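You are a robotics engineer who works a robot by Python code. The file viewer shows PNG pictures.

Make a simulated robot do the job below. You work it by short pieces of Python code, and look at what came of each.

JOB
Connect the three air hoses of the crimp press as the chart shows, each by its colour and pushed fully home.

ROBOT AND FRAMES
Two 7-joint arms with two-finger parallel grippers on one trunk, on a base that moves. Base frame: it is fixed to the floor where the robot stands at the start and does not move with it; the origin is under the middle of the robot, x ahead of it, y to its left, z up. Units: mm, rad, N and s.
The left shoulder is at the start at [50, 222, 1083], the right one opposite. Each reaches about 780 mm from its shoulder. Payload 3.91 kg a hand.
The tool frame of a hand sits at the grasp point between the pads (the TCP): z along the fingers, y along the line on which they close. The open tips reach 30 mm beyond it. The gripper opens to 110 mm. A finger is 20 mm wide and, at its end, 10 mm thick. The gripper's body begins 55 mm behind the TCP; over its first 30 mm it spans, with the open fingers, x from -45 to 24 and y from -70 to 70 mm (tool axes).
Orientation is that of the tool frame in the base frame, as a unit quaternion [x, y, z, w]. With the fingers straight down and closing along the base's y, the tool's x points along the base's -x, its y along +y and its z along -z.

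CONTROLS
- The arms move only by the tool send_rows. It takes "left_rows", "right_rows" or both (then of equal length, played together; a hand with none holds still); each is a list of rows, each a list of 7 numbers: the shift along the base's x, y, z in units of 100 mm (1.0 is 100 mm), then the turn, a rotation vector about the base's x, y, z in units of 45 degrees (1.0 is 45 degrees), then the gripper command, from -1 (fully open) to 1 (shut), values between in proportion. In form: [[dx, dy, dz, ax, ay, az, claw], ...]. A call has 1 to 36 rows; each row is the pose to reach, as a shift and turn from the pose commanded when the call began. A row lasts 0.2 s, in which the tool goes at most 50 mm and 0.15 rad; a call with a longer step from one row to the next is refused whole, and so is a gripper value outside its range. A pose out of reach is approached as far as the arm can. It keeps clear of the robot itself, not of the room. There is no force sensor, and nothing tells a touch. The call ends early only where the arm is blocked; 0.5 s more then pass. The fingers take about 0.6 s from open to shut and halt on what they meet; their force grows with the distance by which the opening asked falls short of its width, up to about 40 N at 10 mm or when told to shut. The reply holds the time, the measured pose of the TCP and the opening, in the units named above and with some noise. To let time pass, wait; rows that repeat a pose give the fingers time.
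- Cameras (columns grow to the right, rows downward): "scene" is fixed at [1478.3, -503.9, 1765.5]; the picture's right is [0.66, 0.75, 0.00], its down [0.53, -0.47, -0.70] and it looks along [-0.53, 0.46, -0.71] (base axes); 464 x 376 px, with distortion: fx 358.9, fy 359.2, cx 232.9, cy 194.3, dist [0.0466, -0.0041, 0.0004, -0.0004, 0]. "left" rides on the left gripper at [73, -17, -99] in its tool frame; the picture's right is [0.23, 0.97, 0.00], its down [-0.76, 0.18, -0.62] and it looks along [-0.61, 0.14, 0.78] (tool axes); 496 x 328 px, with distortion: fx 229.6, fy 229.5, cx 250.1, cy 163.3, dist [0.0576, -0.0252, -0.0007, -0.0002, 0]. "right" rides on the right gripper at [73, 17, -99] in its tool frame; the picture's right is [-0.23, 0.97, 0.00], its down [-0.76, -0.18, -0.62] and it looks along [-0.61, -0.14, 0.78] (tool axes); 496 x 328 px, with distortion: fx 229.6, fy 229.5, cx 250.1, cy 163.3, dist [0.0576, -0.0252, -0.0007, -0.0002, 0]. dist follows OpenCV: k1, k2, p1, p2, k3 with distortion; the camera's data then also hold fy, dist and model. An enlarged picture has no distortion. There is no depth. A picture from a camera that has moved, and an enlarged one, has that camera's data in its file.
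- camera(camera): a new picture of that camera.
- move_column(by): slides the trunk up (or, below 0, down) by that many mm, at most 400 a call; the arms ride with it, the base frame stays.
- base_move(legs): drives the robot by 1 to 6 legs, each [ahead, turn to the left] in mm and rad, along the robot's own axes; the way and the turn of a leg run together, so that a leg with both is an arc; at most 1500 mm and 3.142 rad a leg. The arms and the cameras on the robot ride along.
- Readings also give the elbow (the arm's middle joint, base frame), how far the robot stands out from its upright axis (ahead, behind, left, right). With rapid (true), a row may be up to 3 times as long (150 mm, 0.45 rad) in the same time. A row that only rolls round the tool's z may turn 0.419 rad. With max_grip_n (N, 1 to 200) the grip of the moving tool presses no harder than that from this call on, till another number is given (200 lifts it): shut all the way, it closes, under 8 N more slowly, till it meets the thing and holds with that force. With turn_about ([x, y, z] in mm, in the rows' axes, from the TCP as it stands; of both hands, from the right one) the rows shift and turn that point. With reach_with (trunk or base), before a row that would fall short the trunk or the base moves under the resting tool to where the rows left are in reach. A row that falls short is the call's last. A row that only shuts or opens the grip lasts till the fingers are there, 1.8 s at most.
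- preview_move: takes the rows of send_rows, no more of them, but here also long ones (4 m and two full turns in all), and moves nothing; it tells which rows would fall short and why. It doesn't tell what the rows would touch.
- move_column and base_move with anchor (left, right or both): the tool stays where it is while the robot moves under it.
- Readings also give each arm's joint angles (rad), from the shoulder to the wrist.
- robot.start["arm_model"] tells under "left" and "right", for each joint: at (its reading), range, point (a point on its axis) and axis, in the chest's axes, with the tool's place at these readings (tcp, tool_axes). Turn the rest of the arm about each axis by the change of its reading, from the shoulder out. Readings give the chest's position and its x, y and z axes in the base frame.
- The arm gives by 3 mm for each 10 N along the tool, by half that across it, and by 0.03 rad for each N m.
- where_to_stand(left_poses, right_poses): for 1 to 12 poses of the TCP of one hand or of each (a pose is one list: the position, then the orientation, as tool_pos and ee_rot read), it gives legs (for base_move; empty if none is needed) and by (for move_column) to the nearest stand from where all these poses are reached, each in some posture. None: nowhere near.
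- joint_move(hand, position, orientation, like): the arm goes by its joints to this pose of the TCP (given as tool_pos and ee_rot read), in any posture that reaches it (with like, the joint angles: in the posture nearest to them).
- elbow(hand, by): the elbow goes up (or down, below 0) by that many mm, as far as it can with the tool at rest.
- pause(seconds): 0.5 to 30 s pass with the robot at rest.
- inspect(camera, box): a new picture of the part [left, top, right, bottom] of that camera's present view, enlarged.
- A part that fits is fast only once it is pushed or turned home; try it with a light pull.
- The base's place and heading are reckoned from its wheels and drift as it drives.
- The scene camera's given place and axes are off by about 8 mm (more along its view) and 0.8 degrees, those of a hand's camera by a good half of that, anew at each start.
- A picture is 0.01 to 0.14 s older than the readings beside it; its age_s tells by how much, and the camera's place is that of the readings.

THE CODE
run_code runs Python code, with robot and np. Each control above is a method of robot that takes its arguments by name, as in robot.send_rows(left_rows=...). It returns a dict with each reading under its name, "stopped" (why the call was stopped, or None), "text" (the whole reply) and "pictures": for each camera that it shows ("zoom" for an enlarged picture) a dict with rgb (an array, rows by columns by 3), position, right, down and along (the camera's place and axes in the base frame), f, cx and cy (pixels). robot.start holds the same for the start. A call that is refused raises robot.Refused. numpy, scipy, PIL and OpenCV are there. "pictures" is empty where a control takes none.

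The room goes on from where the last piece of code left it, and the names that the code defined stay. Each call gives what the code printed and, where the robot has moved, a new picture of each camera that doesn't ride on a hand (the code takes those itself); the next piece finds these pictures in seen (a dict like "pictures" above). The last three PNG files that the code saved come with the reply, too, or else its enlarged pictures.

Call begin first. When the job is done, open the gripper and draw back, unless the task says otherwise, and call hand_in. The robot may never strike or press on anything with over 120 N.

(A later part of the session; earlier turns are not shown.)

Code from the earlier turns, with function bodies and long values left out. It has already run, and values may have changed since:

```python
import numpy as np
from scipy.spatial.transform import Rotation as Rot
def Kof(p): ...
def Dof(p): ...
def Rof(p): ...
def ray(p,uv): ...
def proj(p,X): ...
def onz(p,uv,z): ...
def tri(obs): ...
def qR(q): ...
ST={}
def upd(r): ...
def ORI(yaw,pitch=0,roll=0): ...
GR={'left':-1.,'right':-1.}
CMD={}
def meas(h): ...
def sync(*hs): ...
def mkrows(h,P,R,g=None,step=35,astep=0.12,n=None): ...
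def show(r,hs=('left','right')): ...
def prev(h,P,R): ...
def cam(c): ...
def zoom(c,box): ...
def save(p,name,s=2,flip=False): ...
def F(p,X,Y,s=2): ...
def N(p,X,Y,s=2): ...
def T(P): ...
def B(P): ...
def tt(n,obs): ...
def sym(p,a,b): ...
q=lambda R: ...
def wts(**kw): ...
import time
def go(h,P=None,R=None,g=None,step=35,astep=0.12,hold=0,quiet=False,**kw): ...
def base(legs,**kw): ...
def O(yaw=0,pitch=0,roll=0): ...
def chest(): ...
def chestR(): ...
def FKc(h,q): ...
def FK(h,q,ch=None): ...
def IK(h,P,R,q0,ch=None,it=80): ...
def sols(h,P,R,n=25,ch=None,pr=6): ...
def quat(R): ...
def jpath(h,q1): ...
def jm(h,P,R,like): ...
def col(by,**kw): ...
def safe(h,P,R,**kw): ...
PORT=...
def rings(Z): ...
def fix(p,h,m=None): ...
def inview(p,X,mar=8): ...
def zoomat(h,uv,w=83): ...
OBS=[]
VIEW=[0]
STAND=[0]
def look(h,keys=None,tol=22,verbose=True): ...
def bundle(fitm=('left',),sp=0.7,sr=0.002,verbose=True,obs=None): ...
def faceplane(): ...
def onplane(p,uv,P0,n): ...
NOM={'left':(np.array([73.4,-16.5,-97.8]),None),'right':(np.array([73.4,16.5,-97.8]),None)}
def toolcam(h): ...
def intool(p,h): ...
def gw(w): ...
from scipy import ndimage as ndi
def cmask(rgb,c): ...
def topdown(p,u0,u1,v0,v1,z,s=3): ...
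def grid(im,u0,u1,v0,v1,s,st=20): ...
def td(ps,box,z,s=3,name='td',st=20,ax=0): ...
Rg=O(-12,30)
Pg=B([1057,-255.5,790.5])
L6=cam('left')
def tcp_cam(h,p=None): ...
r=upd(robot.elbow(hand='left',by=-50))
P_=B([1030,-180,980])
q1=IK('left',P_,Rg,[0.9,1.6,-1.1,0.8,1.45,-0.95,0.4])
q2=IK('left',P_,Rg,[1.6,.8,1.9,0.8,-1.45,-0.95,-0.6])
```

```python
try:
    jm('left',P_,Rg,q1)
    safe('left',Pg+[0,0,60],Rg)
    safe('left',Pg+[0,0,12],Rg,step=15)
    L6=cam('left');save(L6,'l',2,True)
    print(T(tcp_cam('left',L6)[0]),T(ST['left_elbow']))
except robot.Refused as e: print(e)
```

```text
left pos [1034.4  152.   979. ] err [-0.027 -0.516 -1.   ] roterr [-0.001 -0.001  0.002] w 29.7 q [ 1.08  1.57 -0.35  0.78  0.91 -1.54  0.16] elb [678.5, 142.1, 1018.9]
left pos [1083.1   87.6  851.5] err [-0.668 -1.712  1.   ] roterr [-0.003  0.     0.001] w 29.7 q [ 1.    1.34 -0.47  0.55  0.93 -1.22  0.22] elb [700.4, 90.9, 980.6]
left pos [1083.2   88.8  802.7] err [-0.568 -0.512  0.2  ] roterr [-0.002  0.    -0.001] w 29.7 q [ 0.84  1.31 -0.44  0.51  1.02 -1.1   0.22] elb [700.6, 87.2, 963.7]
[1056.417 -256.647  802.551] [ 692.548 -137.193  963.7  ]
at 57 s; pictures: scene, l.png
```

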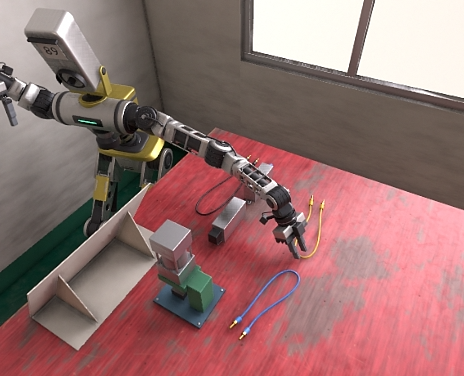

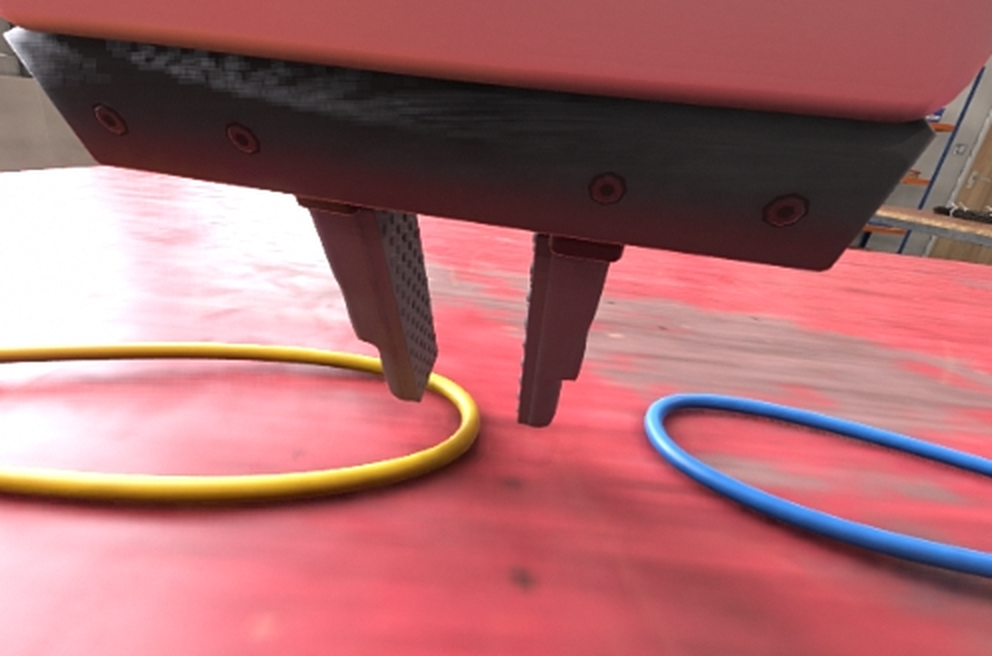

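```python
for z in [794,792,790.5,789.5]:
    go('left',[Pg[0],Pg[1],z],Rg,step=10,quiet=True,hold=1)
    P,R=tcp_cam('left');print(z,T(P),Rot.from_matrix(R@Rg.T).as_rotvec()*1000)
def grip(h,w=None,**kw):
    g=1. if w is None else gw(w)
    r=upd(robot.send_rows(**{h+'_rows':[[0,0,0,0,0,0,g]]*3},**kw));GR[h]=g;print('width',ST[h+'_width'],r['stopped'])
grip('left')
L7=cam('left');save(L7,'l',2,True)
```

```text
794 [1056.934 -256.072  794.509] [-1.978 -0.355 -1.183]
792 [1056.45  -256.131  792.169] [-3.375 -0.358  0.255]
790.5 [1057.063 -255.095  791.446] [-2.315 -1.695  0.488]
789.5 [1056.993 -255.155  791.48 ] [-1.574 -2.714  0.355]
width 4.5 None
at 60 s; pictures: scene, l.png
```

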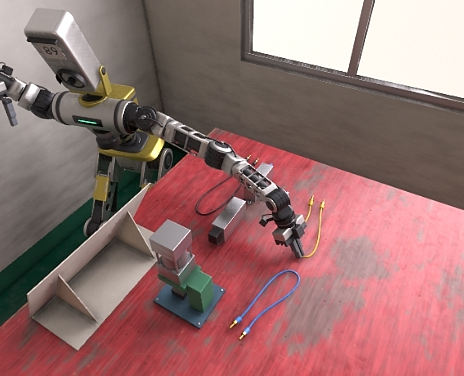

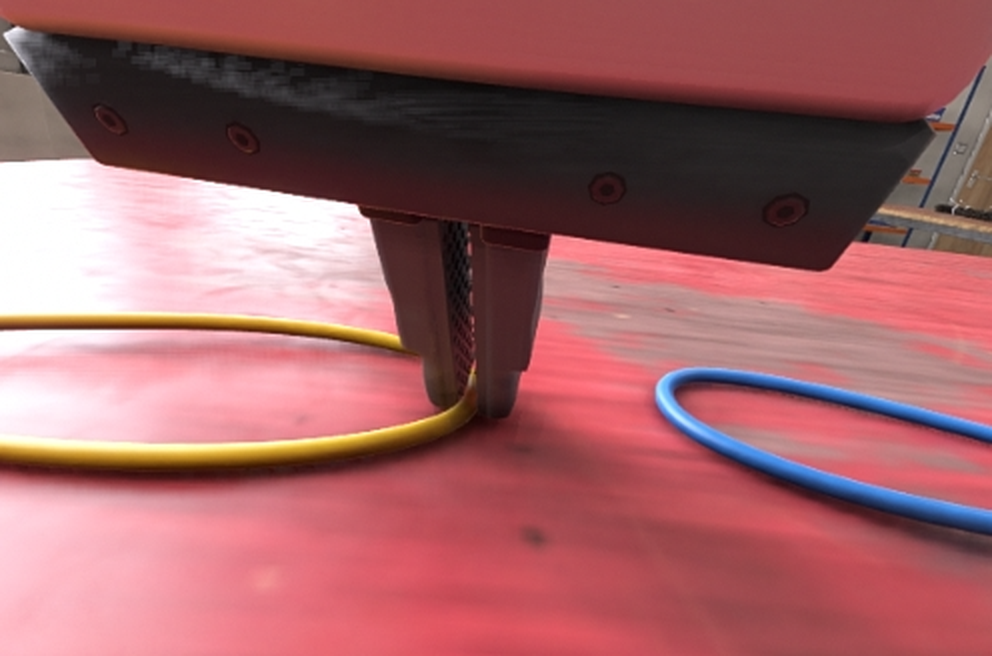

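```python
safe('left',B([1050,-245,850]),Rg,step=20)
safe('left',B([1010,-150,980]),O(-12,30),step=25)
col(200)
print(T(meas('left')[0]))
L7=cam('left');save(L7,'l',2,True)
save(zoom('scene',[200,80,380,270]),'a',2)
```

```text
left pos [1073.1   97.   848.8] err [-0.725 -0.083 -1.2  ] roterr [-0.003 -0.003  0.001] w 4.5 q [ 0.75  1.43 -0.4   0.67  1.08 -1.2   0.29] elb [696.0, 111.1, 981.3]
left pos [1005.8  173.6  980.9] err [-0.219 -1.119  0.9  ] roterr [-0.003 -0.005  0.001] w 4.1 q [ 0.65  1.98 -0.74  0.97  1.72 -1.2   0.29] elb [626.6, 189.6, 1098.2]
chest [204.0, -79.6, 1207.5] None [334.0, 293.0, 838.0, 476.0]
[1009.566 -150.297 1180.1  ]
at 66 s; pictures: scene, l.png, a.png
```

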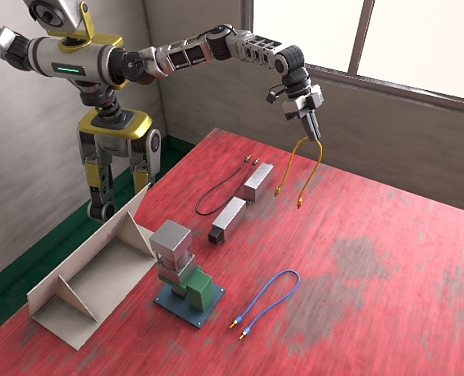

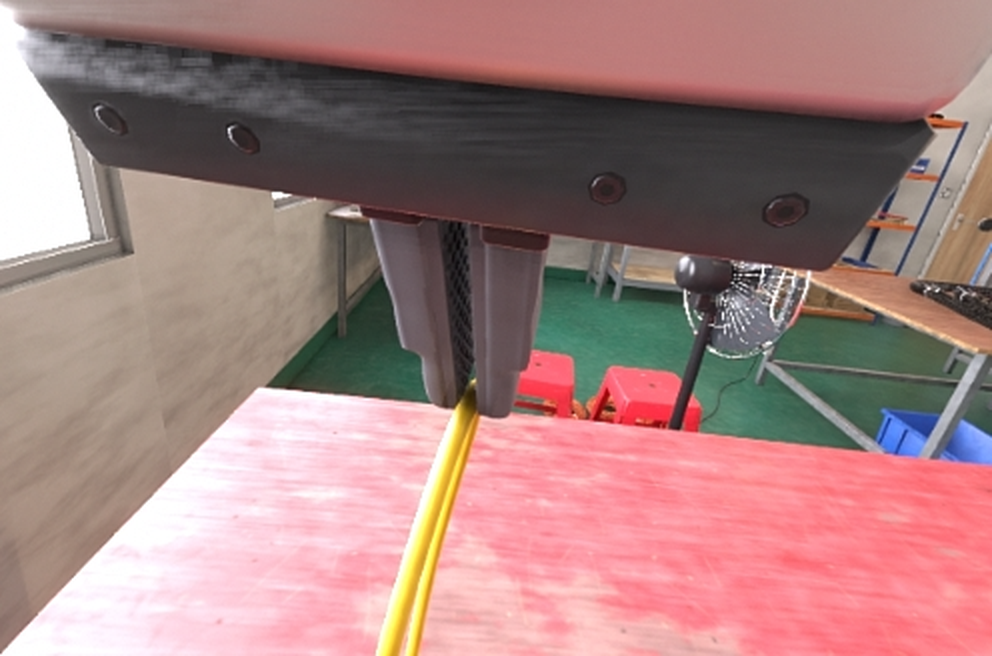

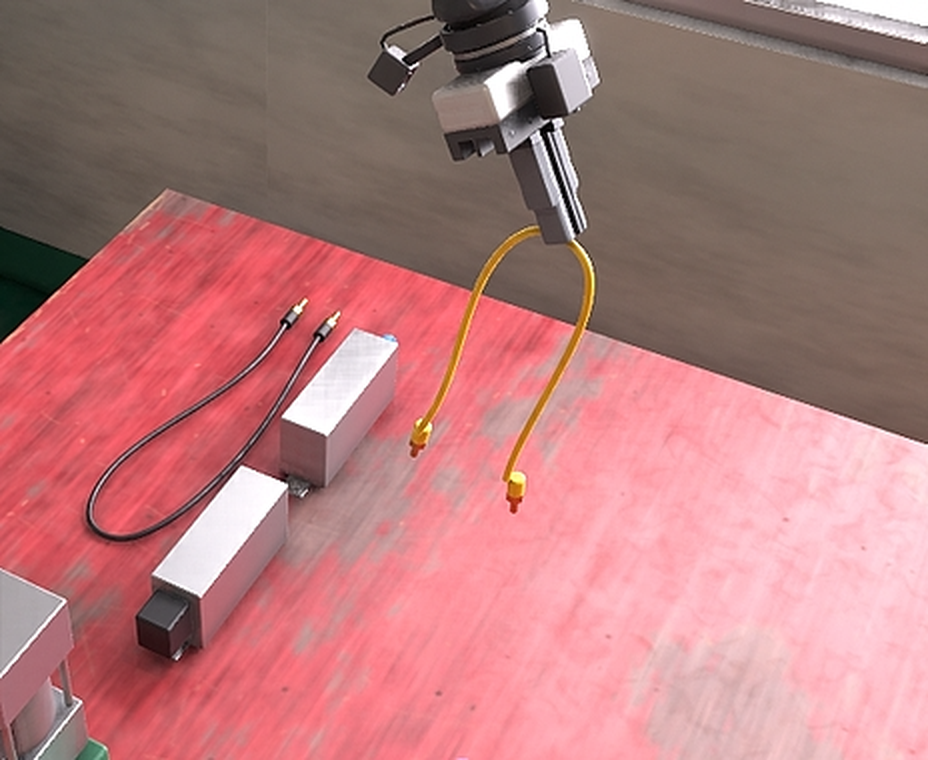

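```python
Za=zoom('scene',[260,160,330,220]);save(Za,'a',2)
def path(h,wps,step=30,astep=0.1,g=None,run=True,hold=0,**kw):
    p0,R0_=CMD[h];rows=[];pp,RR=p0,R0_;g=GR[h] if g is None else g
    for P,R in wps:
        P=np.array(P,float);rv=Rot.from_matrix(R@RR.T).as_rotvec();n=max(1,int(np.ceil(max(np.linalg.norm(P-pp)/step,np.linalg.norm(rv)/astep))))
        for k in range(1,n+1):
            Pk=pp+(P-pp)*k/n;Rk=Rot.from_rotvec(rv*k/n).as_matrix()@RR
            rows.append([float(x) for x in np.r_[(Pk-p0)/100,Rot.from_matrix(Rk@R0_.T).as_rotvec()/(np.pi/4),g]])
        pp,RR=P,R
    rows+=[rows[-1]]*hold
    t=robot.preview_move(**{h+'_rows':rows})['text']
    if 'every row' not in t or not run: print(len(rows),'rows;',t); return None
    r=upd(robot.send_rows(**{h+'_rows':rows},**kw));CMD[h]=(pp,RR);GR[h]=g;show(r,(h,))
    if r['stopped'] or 'short' in r['text']: print(r['text']);sync(h)
    return r
for o in [(0,30),(-12,20),(-12,10)]:
    path('left',[(B([950,-200,1220]),O(-12,30)),(B([740,-240,1220]),O(*o)),(B([570,-250,1110]),O(*o)),(B([560,-100,950]),O(*o)),(B([560,20,810]),O(*o))],step=45,run=False)
sols('left',B([560,-250,1100]),O(0,20));print();sols('left',B([560,20,800]),O(0,20));
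```

```text
22 rows; left hand would fall short: row 10, 11, 12, 13, 14, 15, 16, 17, 18, 19, 20, 21, 22 (row 10: joint 4 at its end (1 is at the shoulder); short by 5.0 mm and 0.0 rad; another posture of the arm reaches the last pose; with reach_with the robot looks for a place from which the rows are in reach)
22 rows; left hand would fall short: row 11, 12, 13, 14, 15, 16, 17, 18, 19, 20, 21, 22 (row 11: joint 4 at its end (1 is at the shoulder); short by 19.0 mm and 0.0 rad; another posture of the arm reaches the last pose; with reach_with the robot looks for a place from which the rows are in reach)
22 rows; left hand would fall short: row 12, 13, 14, 15, 16, 17, 18, 19, 20, 21, 22 (row 12: joint 4 at its end (1 is at the shoulder); short by 23.0 mm and 0.0 rad; another posture of the arm reaches the last pose; with reach_with the robot looks for a place from which the rows are in reach)

  m0.28 [2.52 1.58 1.69 2.23 2.53 1.15 0.23] elbT [ 682.  -49. 1187.]
  m0.15 [ 0.34 -0.25  2.41  2.23  0.26 -1.64 -1.02] elbT [ 358. -229.  927.]
  m0.11 [ 0.38 -0.2   2.46  2.23  0.23 -1.66 -1.08] elbT [ 373. -237.  929.]
  m0.10 [ 0.1   1.56 -2.18  2.23 -0.61 -1.16 -2.9 ] elbT [ 682.  -51. 1186.]
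  m0.09 [-0.19  1.56 -1.88  2.23 -0.61 -1.15 -2.91] elbT [ 682.  -51. 1187.]
  m0.08 [ 1.81  1.59  2.41  2.23 -0.61 -1.14 -2.92] elbT [ 681.  -47. 1189.]
at 70 s; pictures: scene, a.png
```

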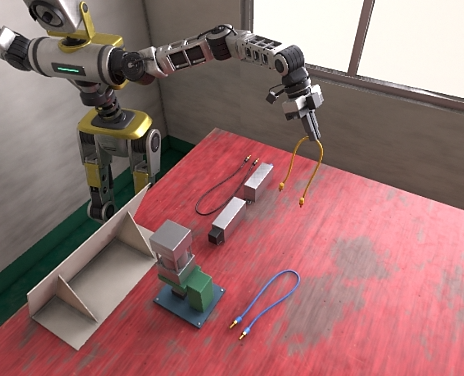

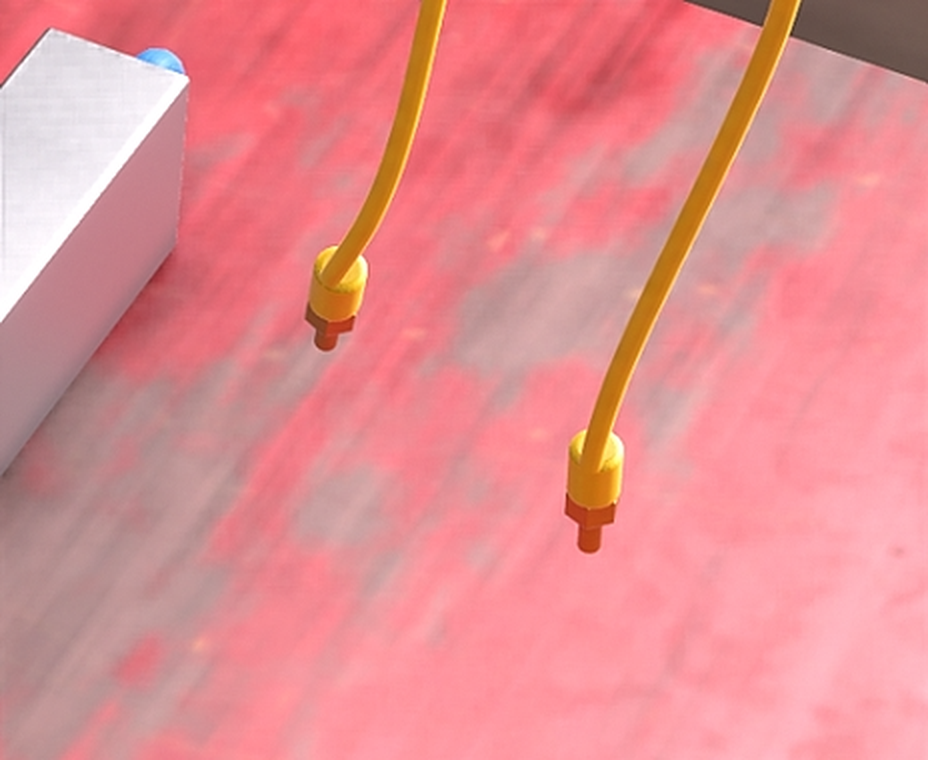

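```python
path('left',[(B([960,-180,1225]),O(-12,30)),(B([760,-200,1225]),O(-12,30))],step=20)
r=base([[0,-0.16],[120,0],[0,0.87]],anchor='left');show(r,('left',));print(T(meas('left')[0]),T(meas('right')[0]))
STAND[0]+=1
for o in [(0,30),(-5,20)]:
    path('left',[(B([570,-250,1130]),O(*o)),(B([560,-100,950]),O(*o)),(B([560,20,810]),O(*o))],step=45,run=False)
```

```text
left pos [ 782.2   49.7 1223.9] err [-2.162  0.951 -1.1  ] roterr [ 0.006  0.001 -0.001] w 4.0 q [ 1.09  2.33 -0.71  2.09  1.66 -1.56  1.03] elb [521.0, 256.2, 1310.5]
base [ 178.905 -234.537] -85.39335780981939 dt 4.1000000000000085 None [334.0, 293.0, 608.0, 477.0]
left pos [ 784.8   45.6 1225.4] err [0. 0. 0.] roterr [0. 0. 0.] w 4.0 q [ 1.73  2.57 -0.84  2.08  1.48 -1.96  0.63] elb [534.1, 162.6, 1182.7]
[ 759.427 -203.127 1225.4  ] [  35.031 -547.278 1328.4  ]
16 rows; left hand would fall short: row 1, 2, 3, 4, 5, 6, 7, 8, 9, 10, 11, 12, 13, 14, 15, 16 (row 1: joint 2, 6 at its end (1 is at the shoulder); short by 29.0 mm and 0.035 rad; another posture of the arm reaches the last pose; with reach_with the robot looks for a place from which the rows are in reach)
16 rows; left hand would fall short: row 1, 2, 3, 4, 5, 6, 7, 8, 9, 10, 11, 12, 13, 14, 15, 16 (row 1: joint 2, 6 at its end (1 is at the shoulder); short by 29.0 mm and 0.035 rad; another posture of the arm reaches the last pose; with reach_with the robot looks for a place from which the rows are in reach)
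at 80 s; pictures: scene
```

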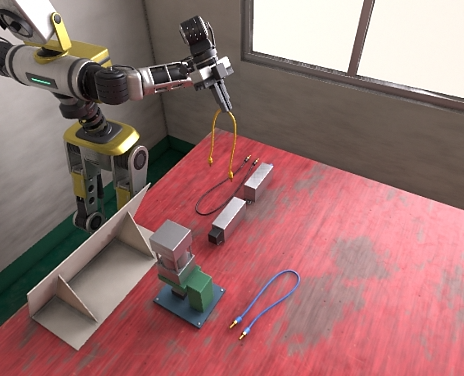

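```python
r=base([[0,0.45]]);print(T(meas('left')[0]))
path('left',[(B([700,-230,1215]),O(-5,25))],step=20)
r=base([[0,0.42]]);print(T(meas('left')[0]))
for o in [(0,30),(-5,20)]:
    path('left',[(B([570,-250,1150]),O(*o)),(B([560,-100,950]),O(*o)),(B([560,20,810]),O(*o))],step=45,run=False)
```

```text
base [ 176.445 -237.199] -59.20918657234078 dt 4.799999999999997 None [333.0, 293.0, 608.0, 475.0]
[ 683.026   52.174 1225.7  ]
left pos [ 736.3    2.  1214.4] err [-0.516  0.573 -0.6  ] roterr [-0.001 -0.004 -0.002] w 4.0 q [ 0.87  2.08 -0.34  2.23  1.76 -1.69  1.29] elb [524.4, 229.9, 1310.2]
base [ 171.    -234.555] -34.342818263663055 dt 1.7999999999999972 None [333.0, 293.0, 558.0, 476.0]
[ 648.291   -9.541 1213.5  ]
17 rows; left hand would fall short: row 7, 8, 9, 10, 11, 12, 13, 14, 15, 16, 17 (row 7: joint 4 at its end (1 is at the shoulder); short by 12.0 mm and 0.0 rad; another posture of the arm reaches the last pose; with reach_with the robot looks for a place from which the rows are in reach)
17 rows; left hand would fall short: row 8, 9, 10, 11, 12, 13, 14, 15, 16, 17 (row 8: joint 4 at its end (1 is at the shoulder); short by 22.0 mm and 0.0 rad; another posture of the arm reaches the last pose; with reach_with the robot looks for a place from which the rows are in reach)
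at 90 s; pictures: scene
```

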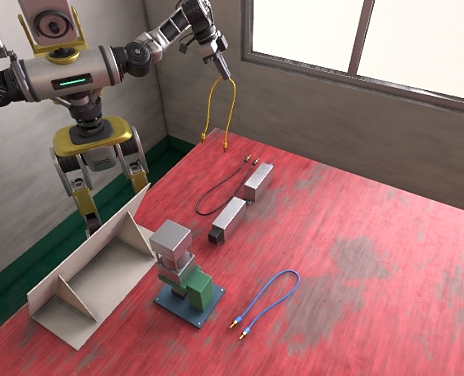

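```python
path('left',[(B([640,-230,1215]),O(-10,25))],step=20)
r=base([[0,0.55]]);print(T(meas('left')[0]))
for o in [(0,30),(-5,20)]:
    path('left',[(B([560,-250,1170]),O(*o)),(B([560,-100,950]),O(*o)),(B([560,20,810]),O(*o))],step=45,run=False)
```

```text
left pos [ 680.9  -17.8 1213.4] err [ 1.049 -0.387 -1.6  ] roterr [-0.005  0.001 -0.002] w 4.0 q [-0.14  2.35  0.56  2.15  1.98 -1.27  1.31] elb [451.9, 214.3, 1418.6]
base [ 174.67  -235.558] -2.314477515850031 dt 2.0999999999999943 None [405.0, 293.0, 498.0, 476.0]
[ 567.629   14.081 1212.5  ]
17 rows; left hand would fall short: row 4, 5, 6, 7, 8, 9, 10, 14, 15, 16, 17 (row 4: joint 2 at its end (1 is at the shoulder); short by 10.0 mm and 0.017 rad; another posture of the arm reaches the last pose; with reach_with the robot looks for a place from which the rows are in reach)
17 rows; left hand would fall short: row 4, 5, 6, 7, 8, 9, 16, 17 (row 4: joint 2 at its end (1 is at the shoulder); short by 6.0 mm and 0.017 rad; another posture of the arm reaches the last pose; with reach_with the robot looks for a place from which the rows are in reach)
at 99 s; pictures: scene
```

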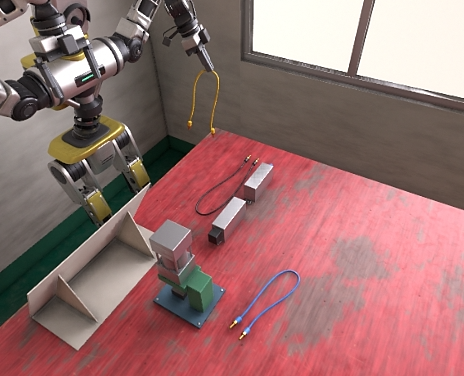

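```python
print(ST['left_joint angles'])
P_,R_=B([600,-60,1215]),O(-5,25)
out=sols('left',P_,R_,n=40,pr=10)
q1=IK('left',P_,R_,[2.3,0.8,-1.7,1.9,-1.3,1.6,-1.7]);print(q1);jpath('left',q1)
q2=IK('left',P_,R_,[2.3,0.8,-1.7,1.9,1.8,-1.6,1.4]);print(q2);jpath('left',q2)
```

```text
[-0.138, 2.356, 0.564, 2.15, 1.974, -1.267, 1.316]
  m0.47 [ 2.26  0.91 -1.71  2.05  1.74 -1.54  1.08] elbT [ 401.  203. 1328.]
  m0.46 [ 2.24  0.91 -1.69  2.05  1.74 -1.55  1.08] elbT [ 402.  203. 1326.]
  m0.44 [ 2.21  0.91 -1.66  2.05 -1.41  1.57 -2.06] elbT [ 405.  204. 1322.]
  m0.27 [-0.57  2.3   1.06  2.05  1.88 -1.33  1.03] elbT [ 368.  192. 1377.]
  m0.23 [-0.48  2.34  0.94  2.05  1.93 -1.26  1.  ] elbT [ 356.  185. 1392.]
  m0.20 [-0.43  2.36  0.88  2.05  1.96 -1.22  0.99] elbT [ 350.  180. 1402.]
  m0.16 [ 1.79  0.87 -1.14  2.05  1.57 -1.85  1.11] elbT [ 445.  193. 1257.]
  m0.16 [ 1.78  0.87 -1.13  2.05 -1.58  1.85 -2.04] elbT [ 446.  193. 1255.]
  m0.13 [-1.02  2.23  1.59  2.05  1.7  -1.62  1.09] elbT [ 413.  203. 1308.]
  m0.11 [ 1.71  0.84 -1.06  2.05 -1.61  1.9  -2.04] elbT [ 452.  189. 1244.]
[ 2.251  0.912 -1.7    2.046 -1.401  1.543 -2.061]
   tcp [ 569.   13. 1212.] wr [ 494.  -16. 1384.] elb [ 292.  187. 1418.]
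   tcp [ 642.   93. 1318.] wr [ 469.   89. 1396.] elb [ 226.  240. 1362.]
   tcp [ 643.  112. 1397.] wr [ 459.  151. 1370.] elb [ 212.  273. 1284.]
   tcp [ 612.   39. 1414.] wr [ 481.  156. 1341.] elb [ 250.  284. 1223.]
   tcp [ 566.  -75. 1358.] wr [ 515.  107. 1338.] elb [ 318.  273. 1208.]
   tcp [ 550. -126. 1250.] wr [ 530.   27. 1361.] elb [ 379.  245. 1248.]
   tcp [ 600.  -60. 1215.] wr [ 520.  -53. 1387.] elb [ 401.  203. 1327.]
[ 2.25   0.912 -1.698  2.046  1.741 -1.543  1.081]
   tcp [ 569.   13. 1212.] wr [ 494.  -16. 1384.] elb [ 292.  187. 1418.]
   tcp [ 554.  102. 1227.] wr [ 469.   88. 1396.] elb [ 226.  240. 1362.]
   tcp [ 549.  131. 1204.] wr [ 459.  151. 1370.] elb [ 212.  273. 1284.]
   tcp [ 566.  100. 1180.] wr [ 481.  156. 1341.] elb [ 250.  284. 1223.]
   tcp [ 588.   35. 1179.] wr [ 514.  107. 1338.] elb [ 318.  273. 1208.]
   tcp [ 597.  -30. 1193.] wr [ 530.   27. 1361.] elb [ 379.  245. 1248.]
   tcp [ 600.  -60. 1215.] wr [ 520.  -53. 1387.] elb [ 401.  203. 1327.]
at 99 s; pictures: none, as the robot has not moved
```

```python
jm('left',P_,R_,q2)
for o in [(-5,25)]:
    path('left',[(B([560,-250,1170]),O(*o)),(B([560,-100,950]),O(*o)),(B([560,20,810]),O(*o))],step=45,run=False)
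path('left',[(B([555,-250,1160]),O(-5,25))],step=20)
robot.pause(seconds=5)
L8=cam('left');save(L8,'l',2,True)
save(zoom('scene',[120,80,300,260]),'a',2)
```

```text
Traceback (most recent call last):
  File "code37", line 2, in <module>
    jm('left',P_,R_,q2)
    ~~^^^^^^^^^^^^^^^^^
  File "code17", line 8, in jm
    r=upd(robot.joint_move(hand=h,position=[float(x) for x in P],orientation=quat(R),like=[float(x) for x in like])); CMD[h]=(np.array(P,float),R); show(r,(h,)); return r
          ~~~~~~~~~~~~~~~~^^^^^^^^^^^^^^^^^^^^^^^^^^^^^^^^^^^^^^^^^^^^^^^^^^^^^^^^^^^^^^^^^^^^^^^^^^^^^^^^^^^^^^^^^
Refused: it found no way there; nothing moved
at 101 s; pictures: scene
```

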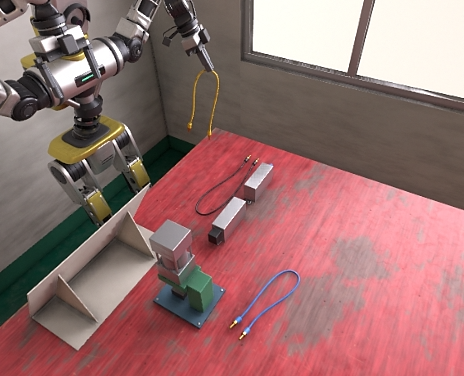

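```python
q0=np.array(ST['left_joint angles'])
for s in [0.33,0.66,1.0]:
    qs=q0+(q2-q0)*s;P,R,_=FK('left',qs)
    try: jm('left',P,R,qs)
    except robot.Refused as e: print(s,e);break
```

```text
left pos [ 479.2  296.4 1204.5] err [-0.637 -0.439 -0.106] roterr [-0.002  0.001  0.001] w 4.1 q [ 0.64  1.88 -0.18  2.11  1.9  -1.35  1.24] elb [116.4, 326.5, 1284.2]
left pos [ 545.4  220.5 1177.6] err [-0.017  0.453 -0.052] roterr [ 0.002 -0.002 -0.001] w 4.0 q [ 1.29  1.39 -0.78  2.08  1.8  -1.47  1.16] elb [214.1, 358.6, 1203.2]
left pos [ 587.9  130.1 1218.5] err [-0.073  0.661  0.124] roterr [ 0.001 -0.006 -0.   ] w 4.3 q [ 2.19  0.92 -1.63  2.05  1.71 -1.57  1.09] elb [320.5, 319.4, 1322.2]
at 111 s; pictures: scene
```

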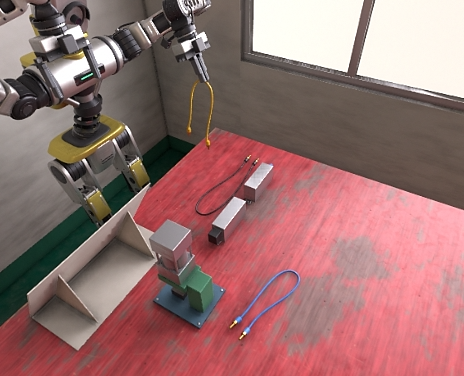

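```python
path('left',[(B([560,-250,1170]),O(-5,25)),(B([560,-100,950]),O(-5,25)),(B([560,20,810]),O(-5,25))],step=45,run=False)
path('left',[(B([565,-240,1150]),O(-5,20))],step=15)
upd(robot.pause(seconds=8))
L8=look('left');save(L8,'l',2,True)
save(zoom('scene',[120,80,300,260]),'a',2)
print({k:T(v) for k,v in PORT.items()})
```

```text
16 rows; every row is in reach
left pos [ 613.1  -49.4 1151.6] err [1.316 1.056 1.6  ] roterr [ 0.002  0.001 -0.002] w 4.3 q [ 2.07  0.33 -1.66  1.94  1.69 -1.46  1.55] elb [450.6, 204.7, 1345.5]
left saw [('2', np.float64(20.5)), ('4', np.float64(20.1)), ('6', np.float64(19.6)), ('P', np.float64(19.2)), ('B', np.float64(19.4)), ('UP', np.float64(20.5)), ('DOWN', np.float64(1.3))]
{'2': array([778.581,  15.73 , 799.2  ]), '4': array([777.461, -32.301, 799.118]), '6': array([776.308, -80.206, 799.095]), 'A': array([ 773.377, -204.   ,  798.968]), 'P': array([ 772.249, -252.059,  798.937]), 'B': array([ 771.155, -300.08 ,  798.857]), 'UP': array([ 765.087, -551.435,  900.778]), 'DOWN': array([ 785., -543., 1005.])}
at 126 s; pictures: scene, l.png, a.png
```

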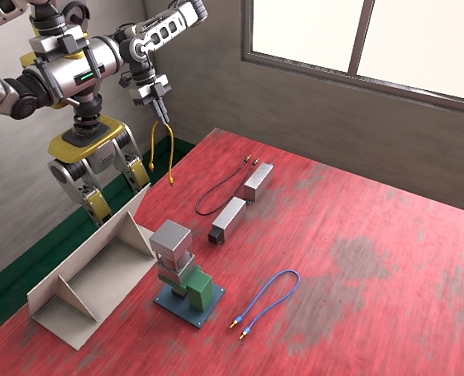

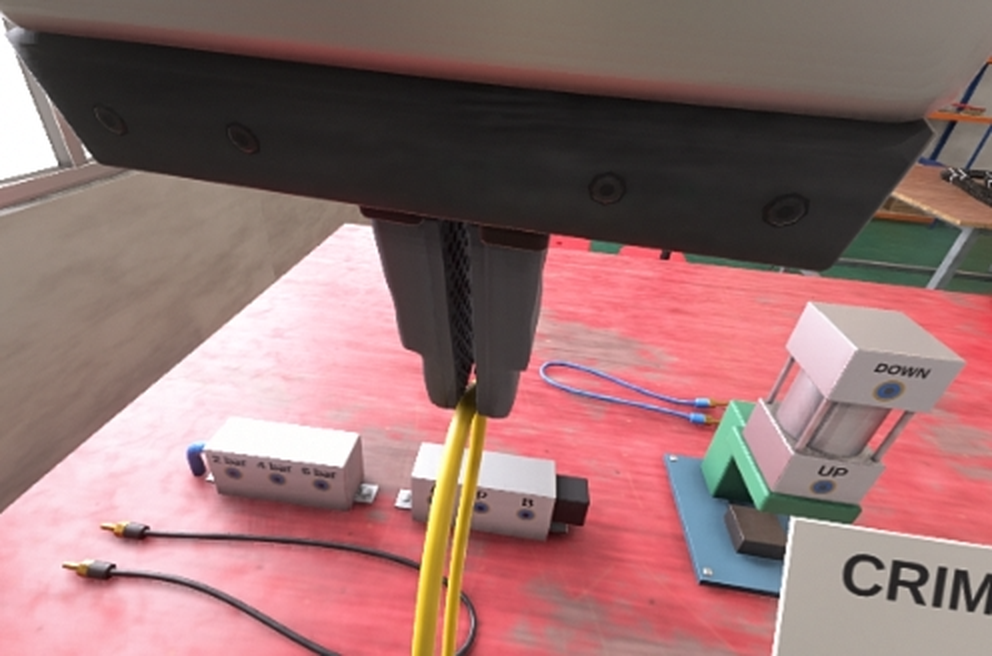

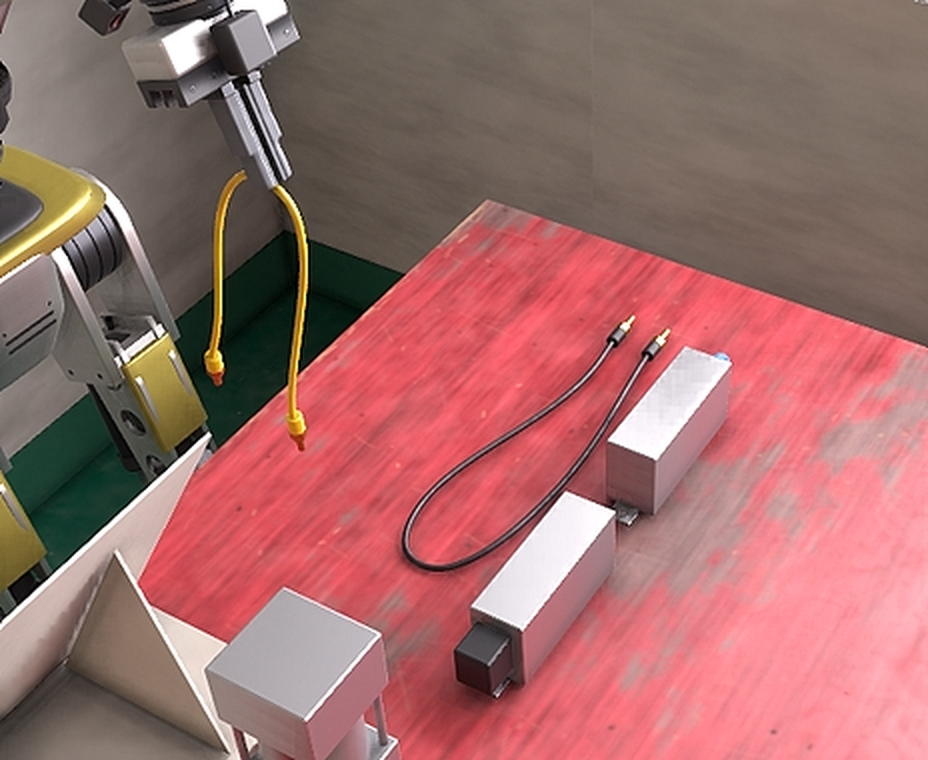

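```python
def reloc():
    oo=[o for o in OBS if o['view']==VIEW[0] and o['k'] not in('UP','DOWN')]
    A=np.array([PORT[o['k']] for o in oo]);Bn=np.array([onz(fix(o['Z'],o['h']),o['uv'],PORT[o['k']][2]) for o in oo])
    a=A[:,:2]-A[:,:2].mean(0);b=Bn[:,:2]-Bn[:,:2].mean(0);th=np.arctan2((a[:,0]*b[:,1]-a[:,1]*b[:,0]).sum(),(a*b).sum())
    Rz=Rot.from_euler('z',th).as_matrix();t=Bn.mean(0)-Rz@A.mean(0)
    print('rot',np.degrees(th),'shift',T(Bn.mean(0)-A.mean(0)),'res',np.abs(A@Rz.T+t-Bn).max())
    return Rz,t
Rz,t=reloc()
for k in PORT:
    if k!='DOWN': PORT[k]=Rz@PORT[k]+t
PORT['DOWN']=PORT['UP']+[0,0,102]
print({k:T(v) for k,v in PORT.items()})
def ypos():
    Z=zoom('scene',[120,80,300,260]);im=Z['rgb'].astype(int)
    m=cmask(Z['rgb'],'y');m[:,:95]=0;lab,n=ndi.label(m);out=[]
    for i in range(1,n+1):
        yy,xx=np.nonzero(lab==i)
        if len(yy)>80: j=yy.argmax();out.append(np.round(T(onplane(Z,(xx[j],yy[j]),B([0,-240,0]),B([0,1,0])))))
    return out
Zs=zoom('scene',[120,80,300,260])
print('fingertip',T(onplane(*N(Zs,268,185),B([0,-240,0]),B([0,1,0]))))
for i in range(6): time.sleep(0.2);print(ypos())
td([fix(L8,'left')],(420,860,-420,200),762,1.6)
```

```text
rot 1.823973787941018 shift [-3.612 19.302  0.   ] res 0.0748889338155152
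{'2': array([770.336,  35.068, 799.2  ]), '4': array([770.745, -12.974, 799.118]), '6': array([771.118, -60.892, 799.095]), 'A': array([ 772.128, -184.717,  798.968]), 'P': array([ 772.53 , -232.787,  798.937]), 'B': array([ 772.966, -280.819,  798.857]), 'UP': array([ 774.901, -532.239,  900.778]), 'DOWN': array([ 774.901, -532.239, 1002.778])}
fingertip [ 584.29  -240.    1127.641]
[array([ 483., -240.,  901.]), array([ 566., -240.,  868.])]
[array([ 483., -240.,  901.]), array([ 566., -240.,  868.]), array([ 442., -240.,  816.])]
[array([ 483., -240.,  901.]), array([ 566., -240.,  868.])]
[array([ 483., -240.,  901.]), array([ 566., -240.,  868.]), array([ 442., -240.,  816.])]
[array([ 483., -240.,  901.]), array([ 566., -240.,  868.])]
[array([ 483., -240.,  901.]), array([ 566., -240.,  868.])]
at 126 s; pictures: td.png
```

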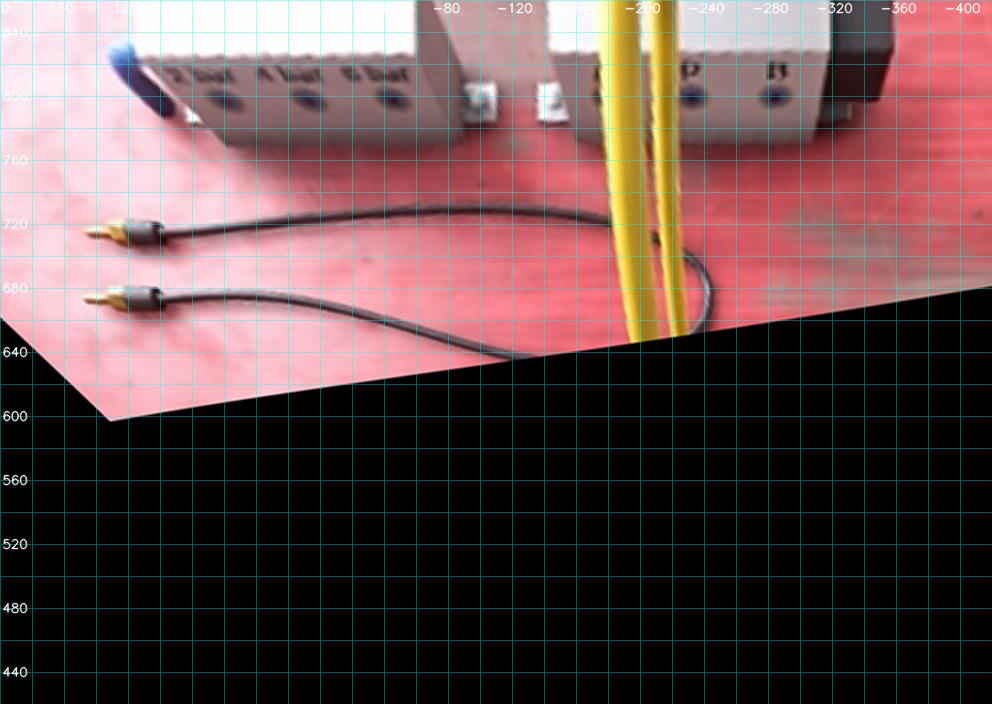

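```python
Ry=O(-3,20)
path('left',[(B([590,-240,1100]),Ry),(B([590,-240,1055]),Ry),(B([588,-205,1010]),Ry),(B([580,-130,950]),Ry)],step=12)
save(zoom('scene',[130,110,280,260]),'a',2)
```

```text
left pos [592.3  59.  949.8] err [ 0.814  0.31  -0.2  ] roterr [0.001 0.002 0.   ] w 4.3 q [ 1.77  0.62 -2.09  2.16  1.1  -1.15  1.66] elb [426.6, 280.3, 1248.3]
at 131 s; pictures: scene, a.png
```

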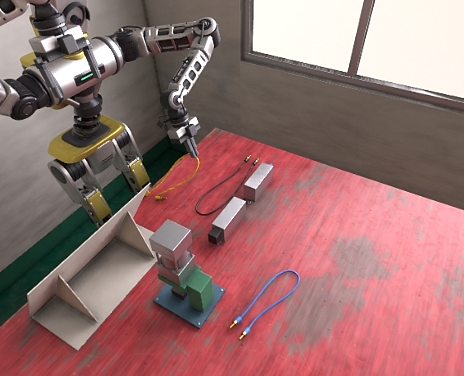

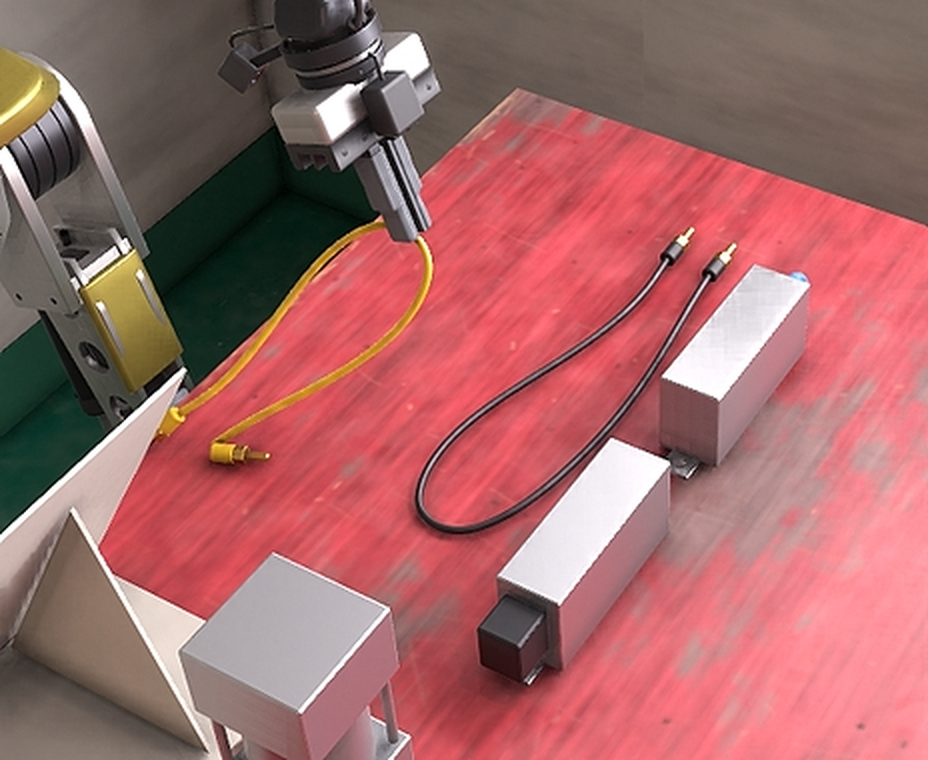

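```python
path('left',[(B([625,-70,930]),Ry),(B([620,0,880]),Ry),(B([595,50,820]),Ry)],step=12)
save(zoom('scene',[130,110,280,260]),'a',2)
```

```text
left pos [550.3 234.5 820.7] err [1.091 0.203 0.7  ] roterr [0.001 0.004 0.002] w 4.3 q [ 1.39  1.09 -2.14  1.91  0.78 -0.77  1.23] elb [300.4, 346.2, 1178.7]
at 136 s; pictures: scene, a.png
```

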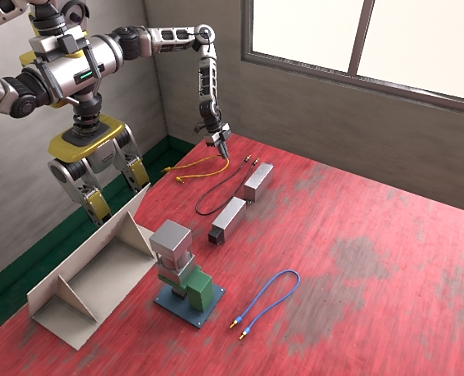

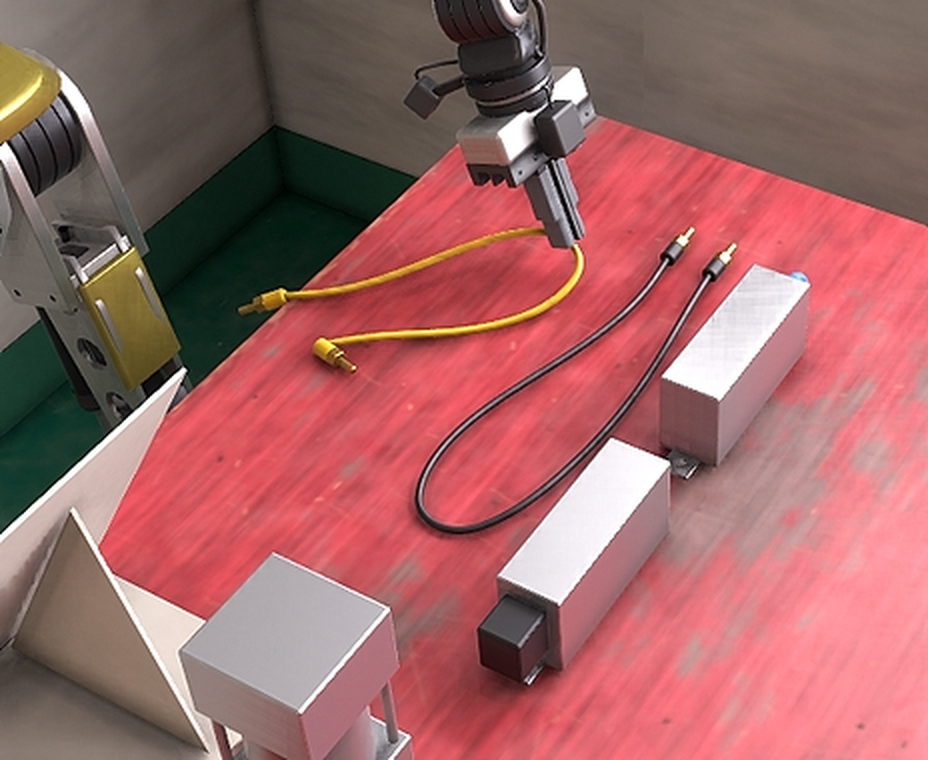

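```python
path('left',[(B([590,60,820]),O(30,20)),(B([585,70,800]),O(35,20))],step=8,astep=0.06)
save(zoom('scene',[130,110,280,260]),'a',2)
```

```text
left pos [533.3 250.2 801.6] err [-0.134  0.055  1.6  ] roterr [-0.002 -0.    -0.002] w 4.5 q [ 1.23  1.02 -2.    1.86  0.72 -1.03  1.89] elb [312.2, 338.4, 1155.1]
at 140 s; pictures: scene, a.png
```

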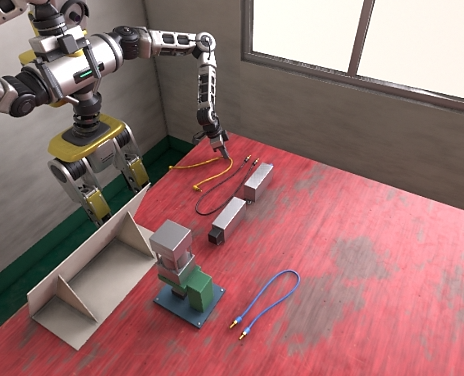

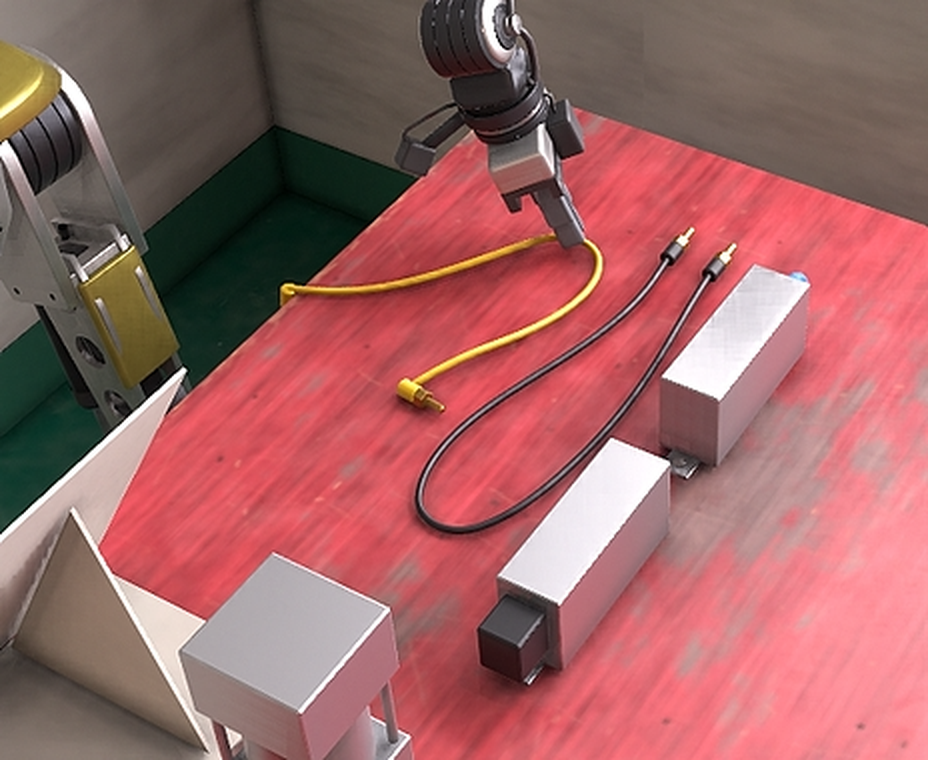

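```python
path('left',[(B([590,40,900]),O(40,20)),(B([620,-20,990]),O(45,20)),(B([660,-20,1000]),O(45,20))],step=12,astep=0.06)
save(zoom('scene',[130,90,290,260]),'a',2)
```

```text
left pos [ 632.9  189.  1001. ] err [-0.001  0.753  1.   ] roterr [ 0.    -0.    -0.002] w 4.5 q [ 1.64  0.8  -1.78  1.85  1.24 -1.51  1.91] elb [385.3, 314.1, 1227.6]
at 145 s; pictures: scene, a.png
```

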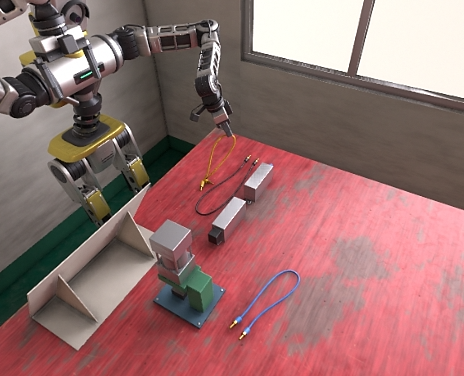

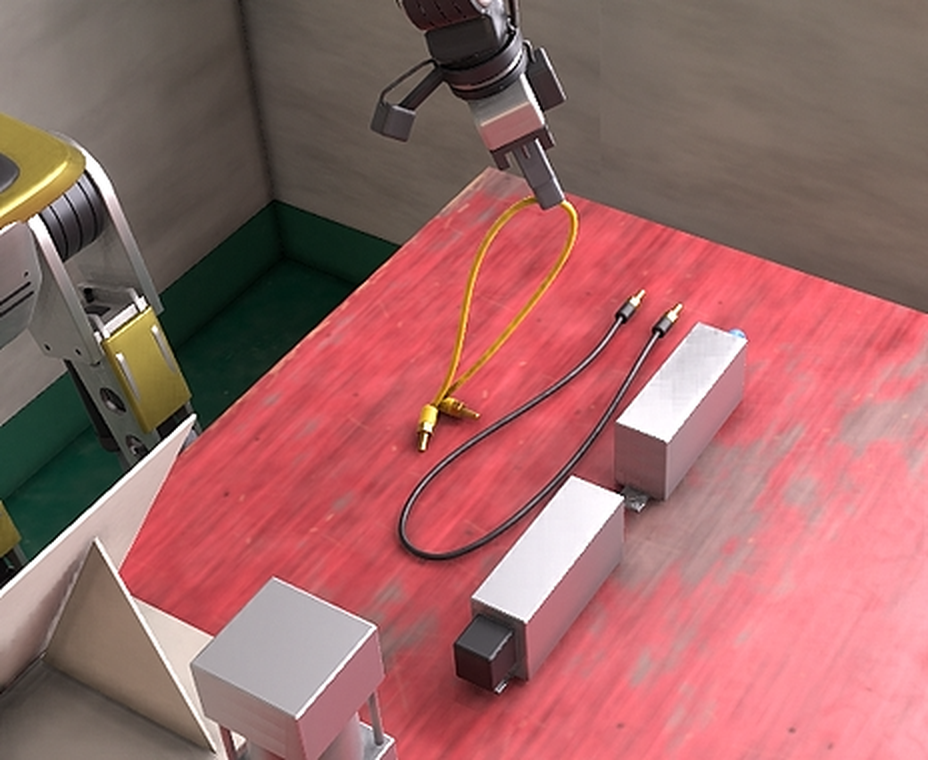

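```python
path('left',[(B([590,50,945]),O(45,20)),(B([535,110,860]),O(45,20))],step=10,astep=0.06)
save(zoom('scene',[130,90,290,260]),'a',2)
path('left',[(B([515,130,800]),O(45,20))],step=8,astep=0.06)
save(zoom('scene',[130,90,290,260]),'b',2)
```

```text
left pos [472.3 273.6 859.3] err [-1.103  1.177 -0.7  ] roterr [ 0.    -0.    -0.002] w 4.4 q [ 1.32  1.3  -1.98  2.13  0.76 -1.17  1.94] elb [239.0, 355.4, 1187.0]
left pos [448.4 285.6 800.2] err [0.265 0.469 0.2  ] roterr [ 0.002  0.001 -0.002] w 4.4 q [ 1.22  1.27 -2.08  2.02  0.6  -1.01  2.04] elb [240.2, 355.9, 1169.4]
at 153 s; pictures: scene, a.png, b.png
```

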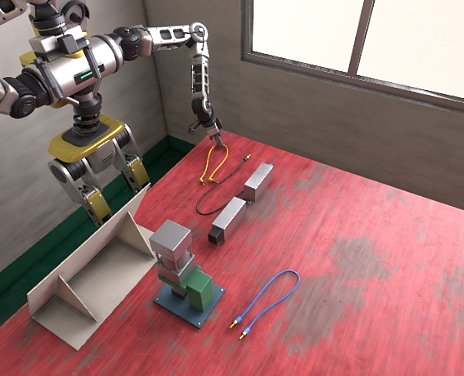

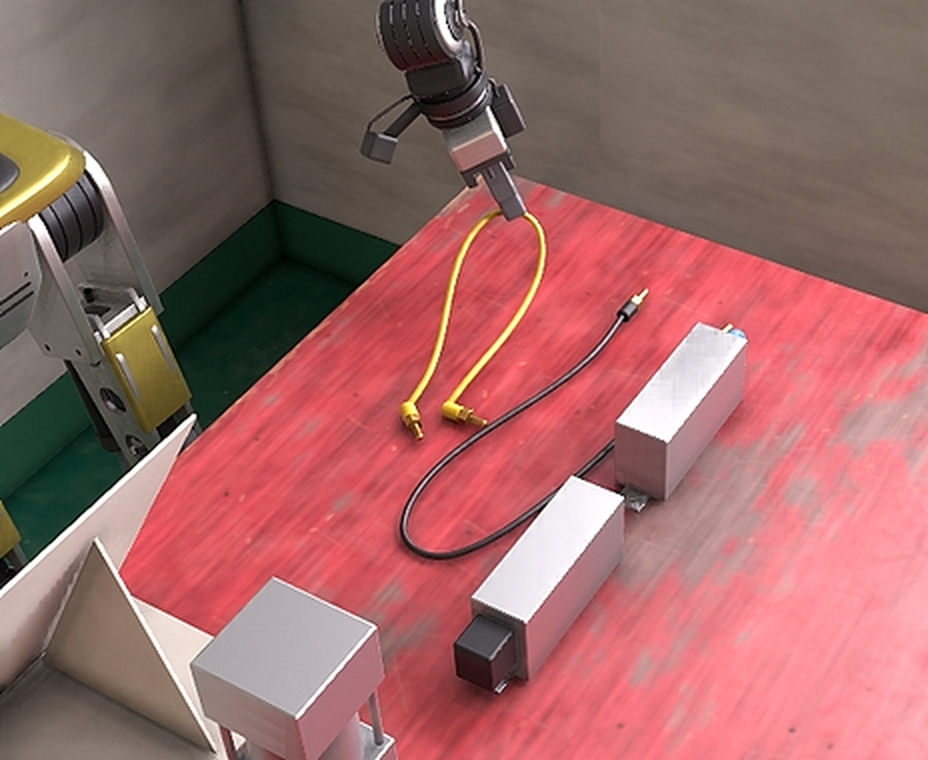

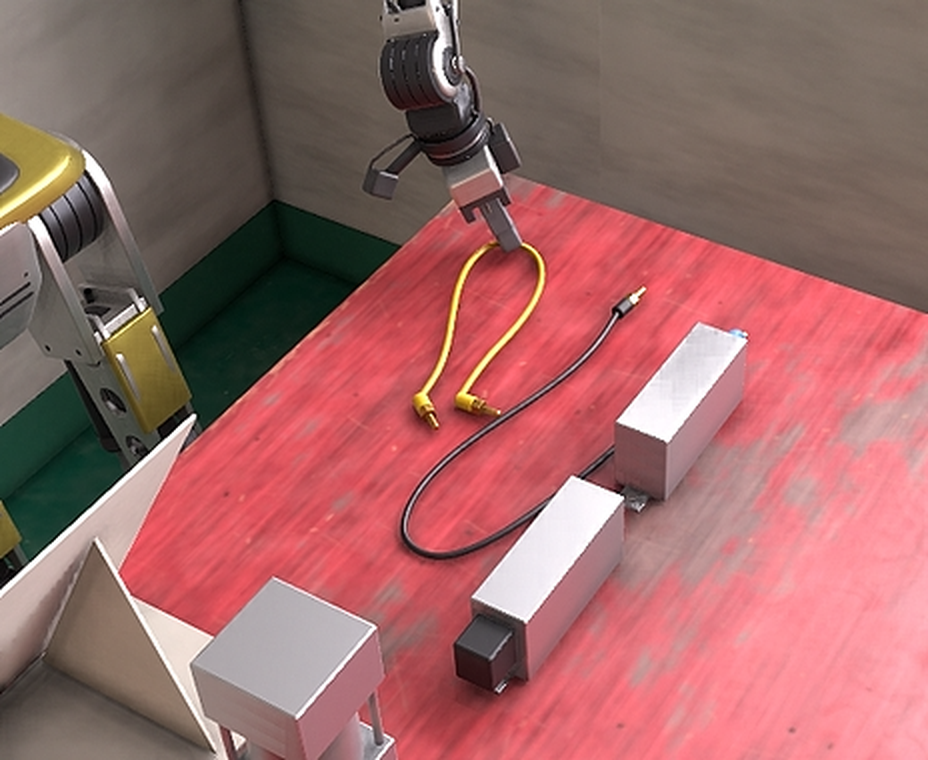

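```python
path('left',[(B([515,130,794]),O(45,20))],step=4)
grip('left',26)
path('left',[(B([515,130,860]),O(45,20))],step=15)
path('left',[(B([560,-40,950]),O(0,10))],g=-1)
L9=look('left');save(L9,'l',2,True)
td([fix(L9,'left')],(420,860,-320,260),766,1.7)
```

```text
left pos [446.9 285.3 795.2] err [-1.235  0.169  1.2  ] roterr [ 0.    -0.    -0.002] w 4.4 q [ 1.2   1.25 -2.09  2.    0.59 -1.    2.06] elb [245.5, 353.4, 1165.5]
width 26.4 None
left pos [447.5 286.7 860.3] err [-0.635  1.569  0.3  ] roterr [ 0.    -0.    -0.002] w 26.4 q [ 1.32  1.4  -2.    2.17  0.72 -1.14  1.9 ] elb [208.4, 356.8, 1190.5]
left pos [543.3 140.  949.8] err [-0.938  2.141 -0.2  ] roterr [ 0.005 -0.001 -0.003] w 109.6 q [ 1.59  1.   -1.89  2.2   1.22 -1.28  1.3 ] elb [328.0, 339.8, 1209.8]
left saw [('2', np.float64(2.8)), ('4', np.float64(2.8)), ('6', np.float64(2.8)), ('B', np.float64(2.9))]
at 159 s; pictures: scene, l.png, td.png
```

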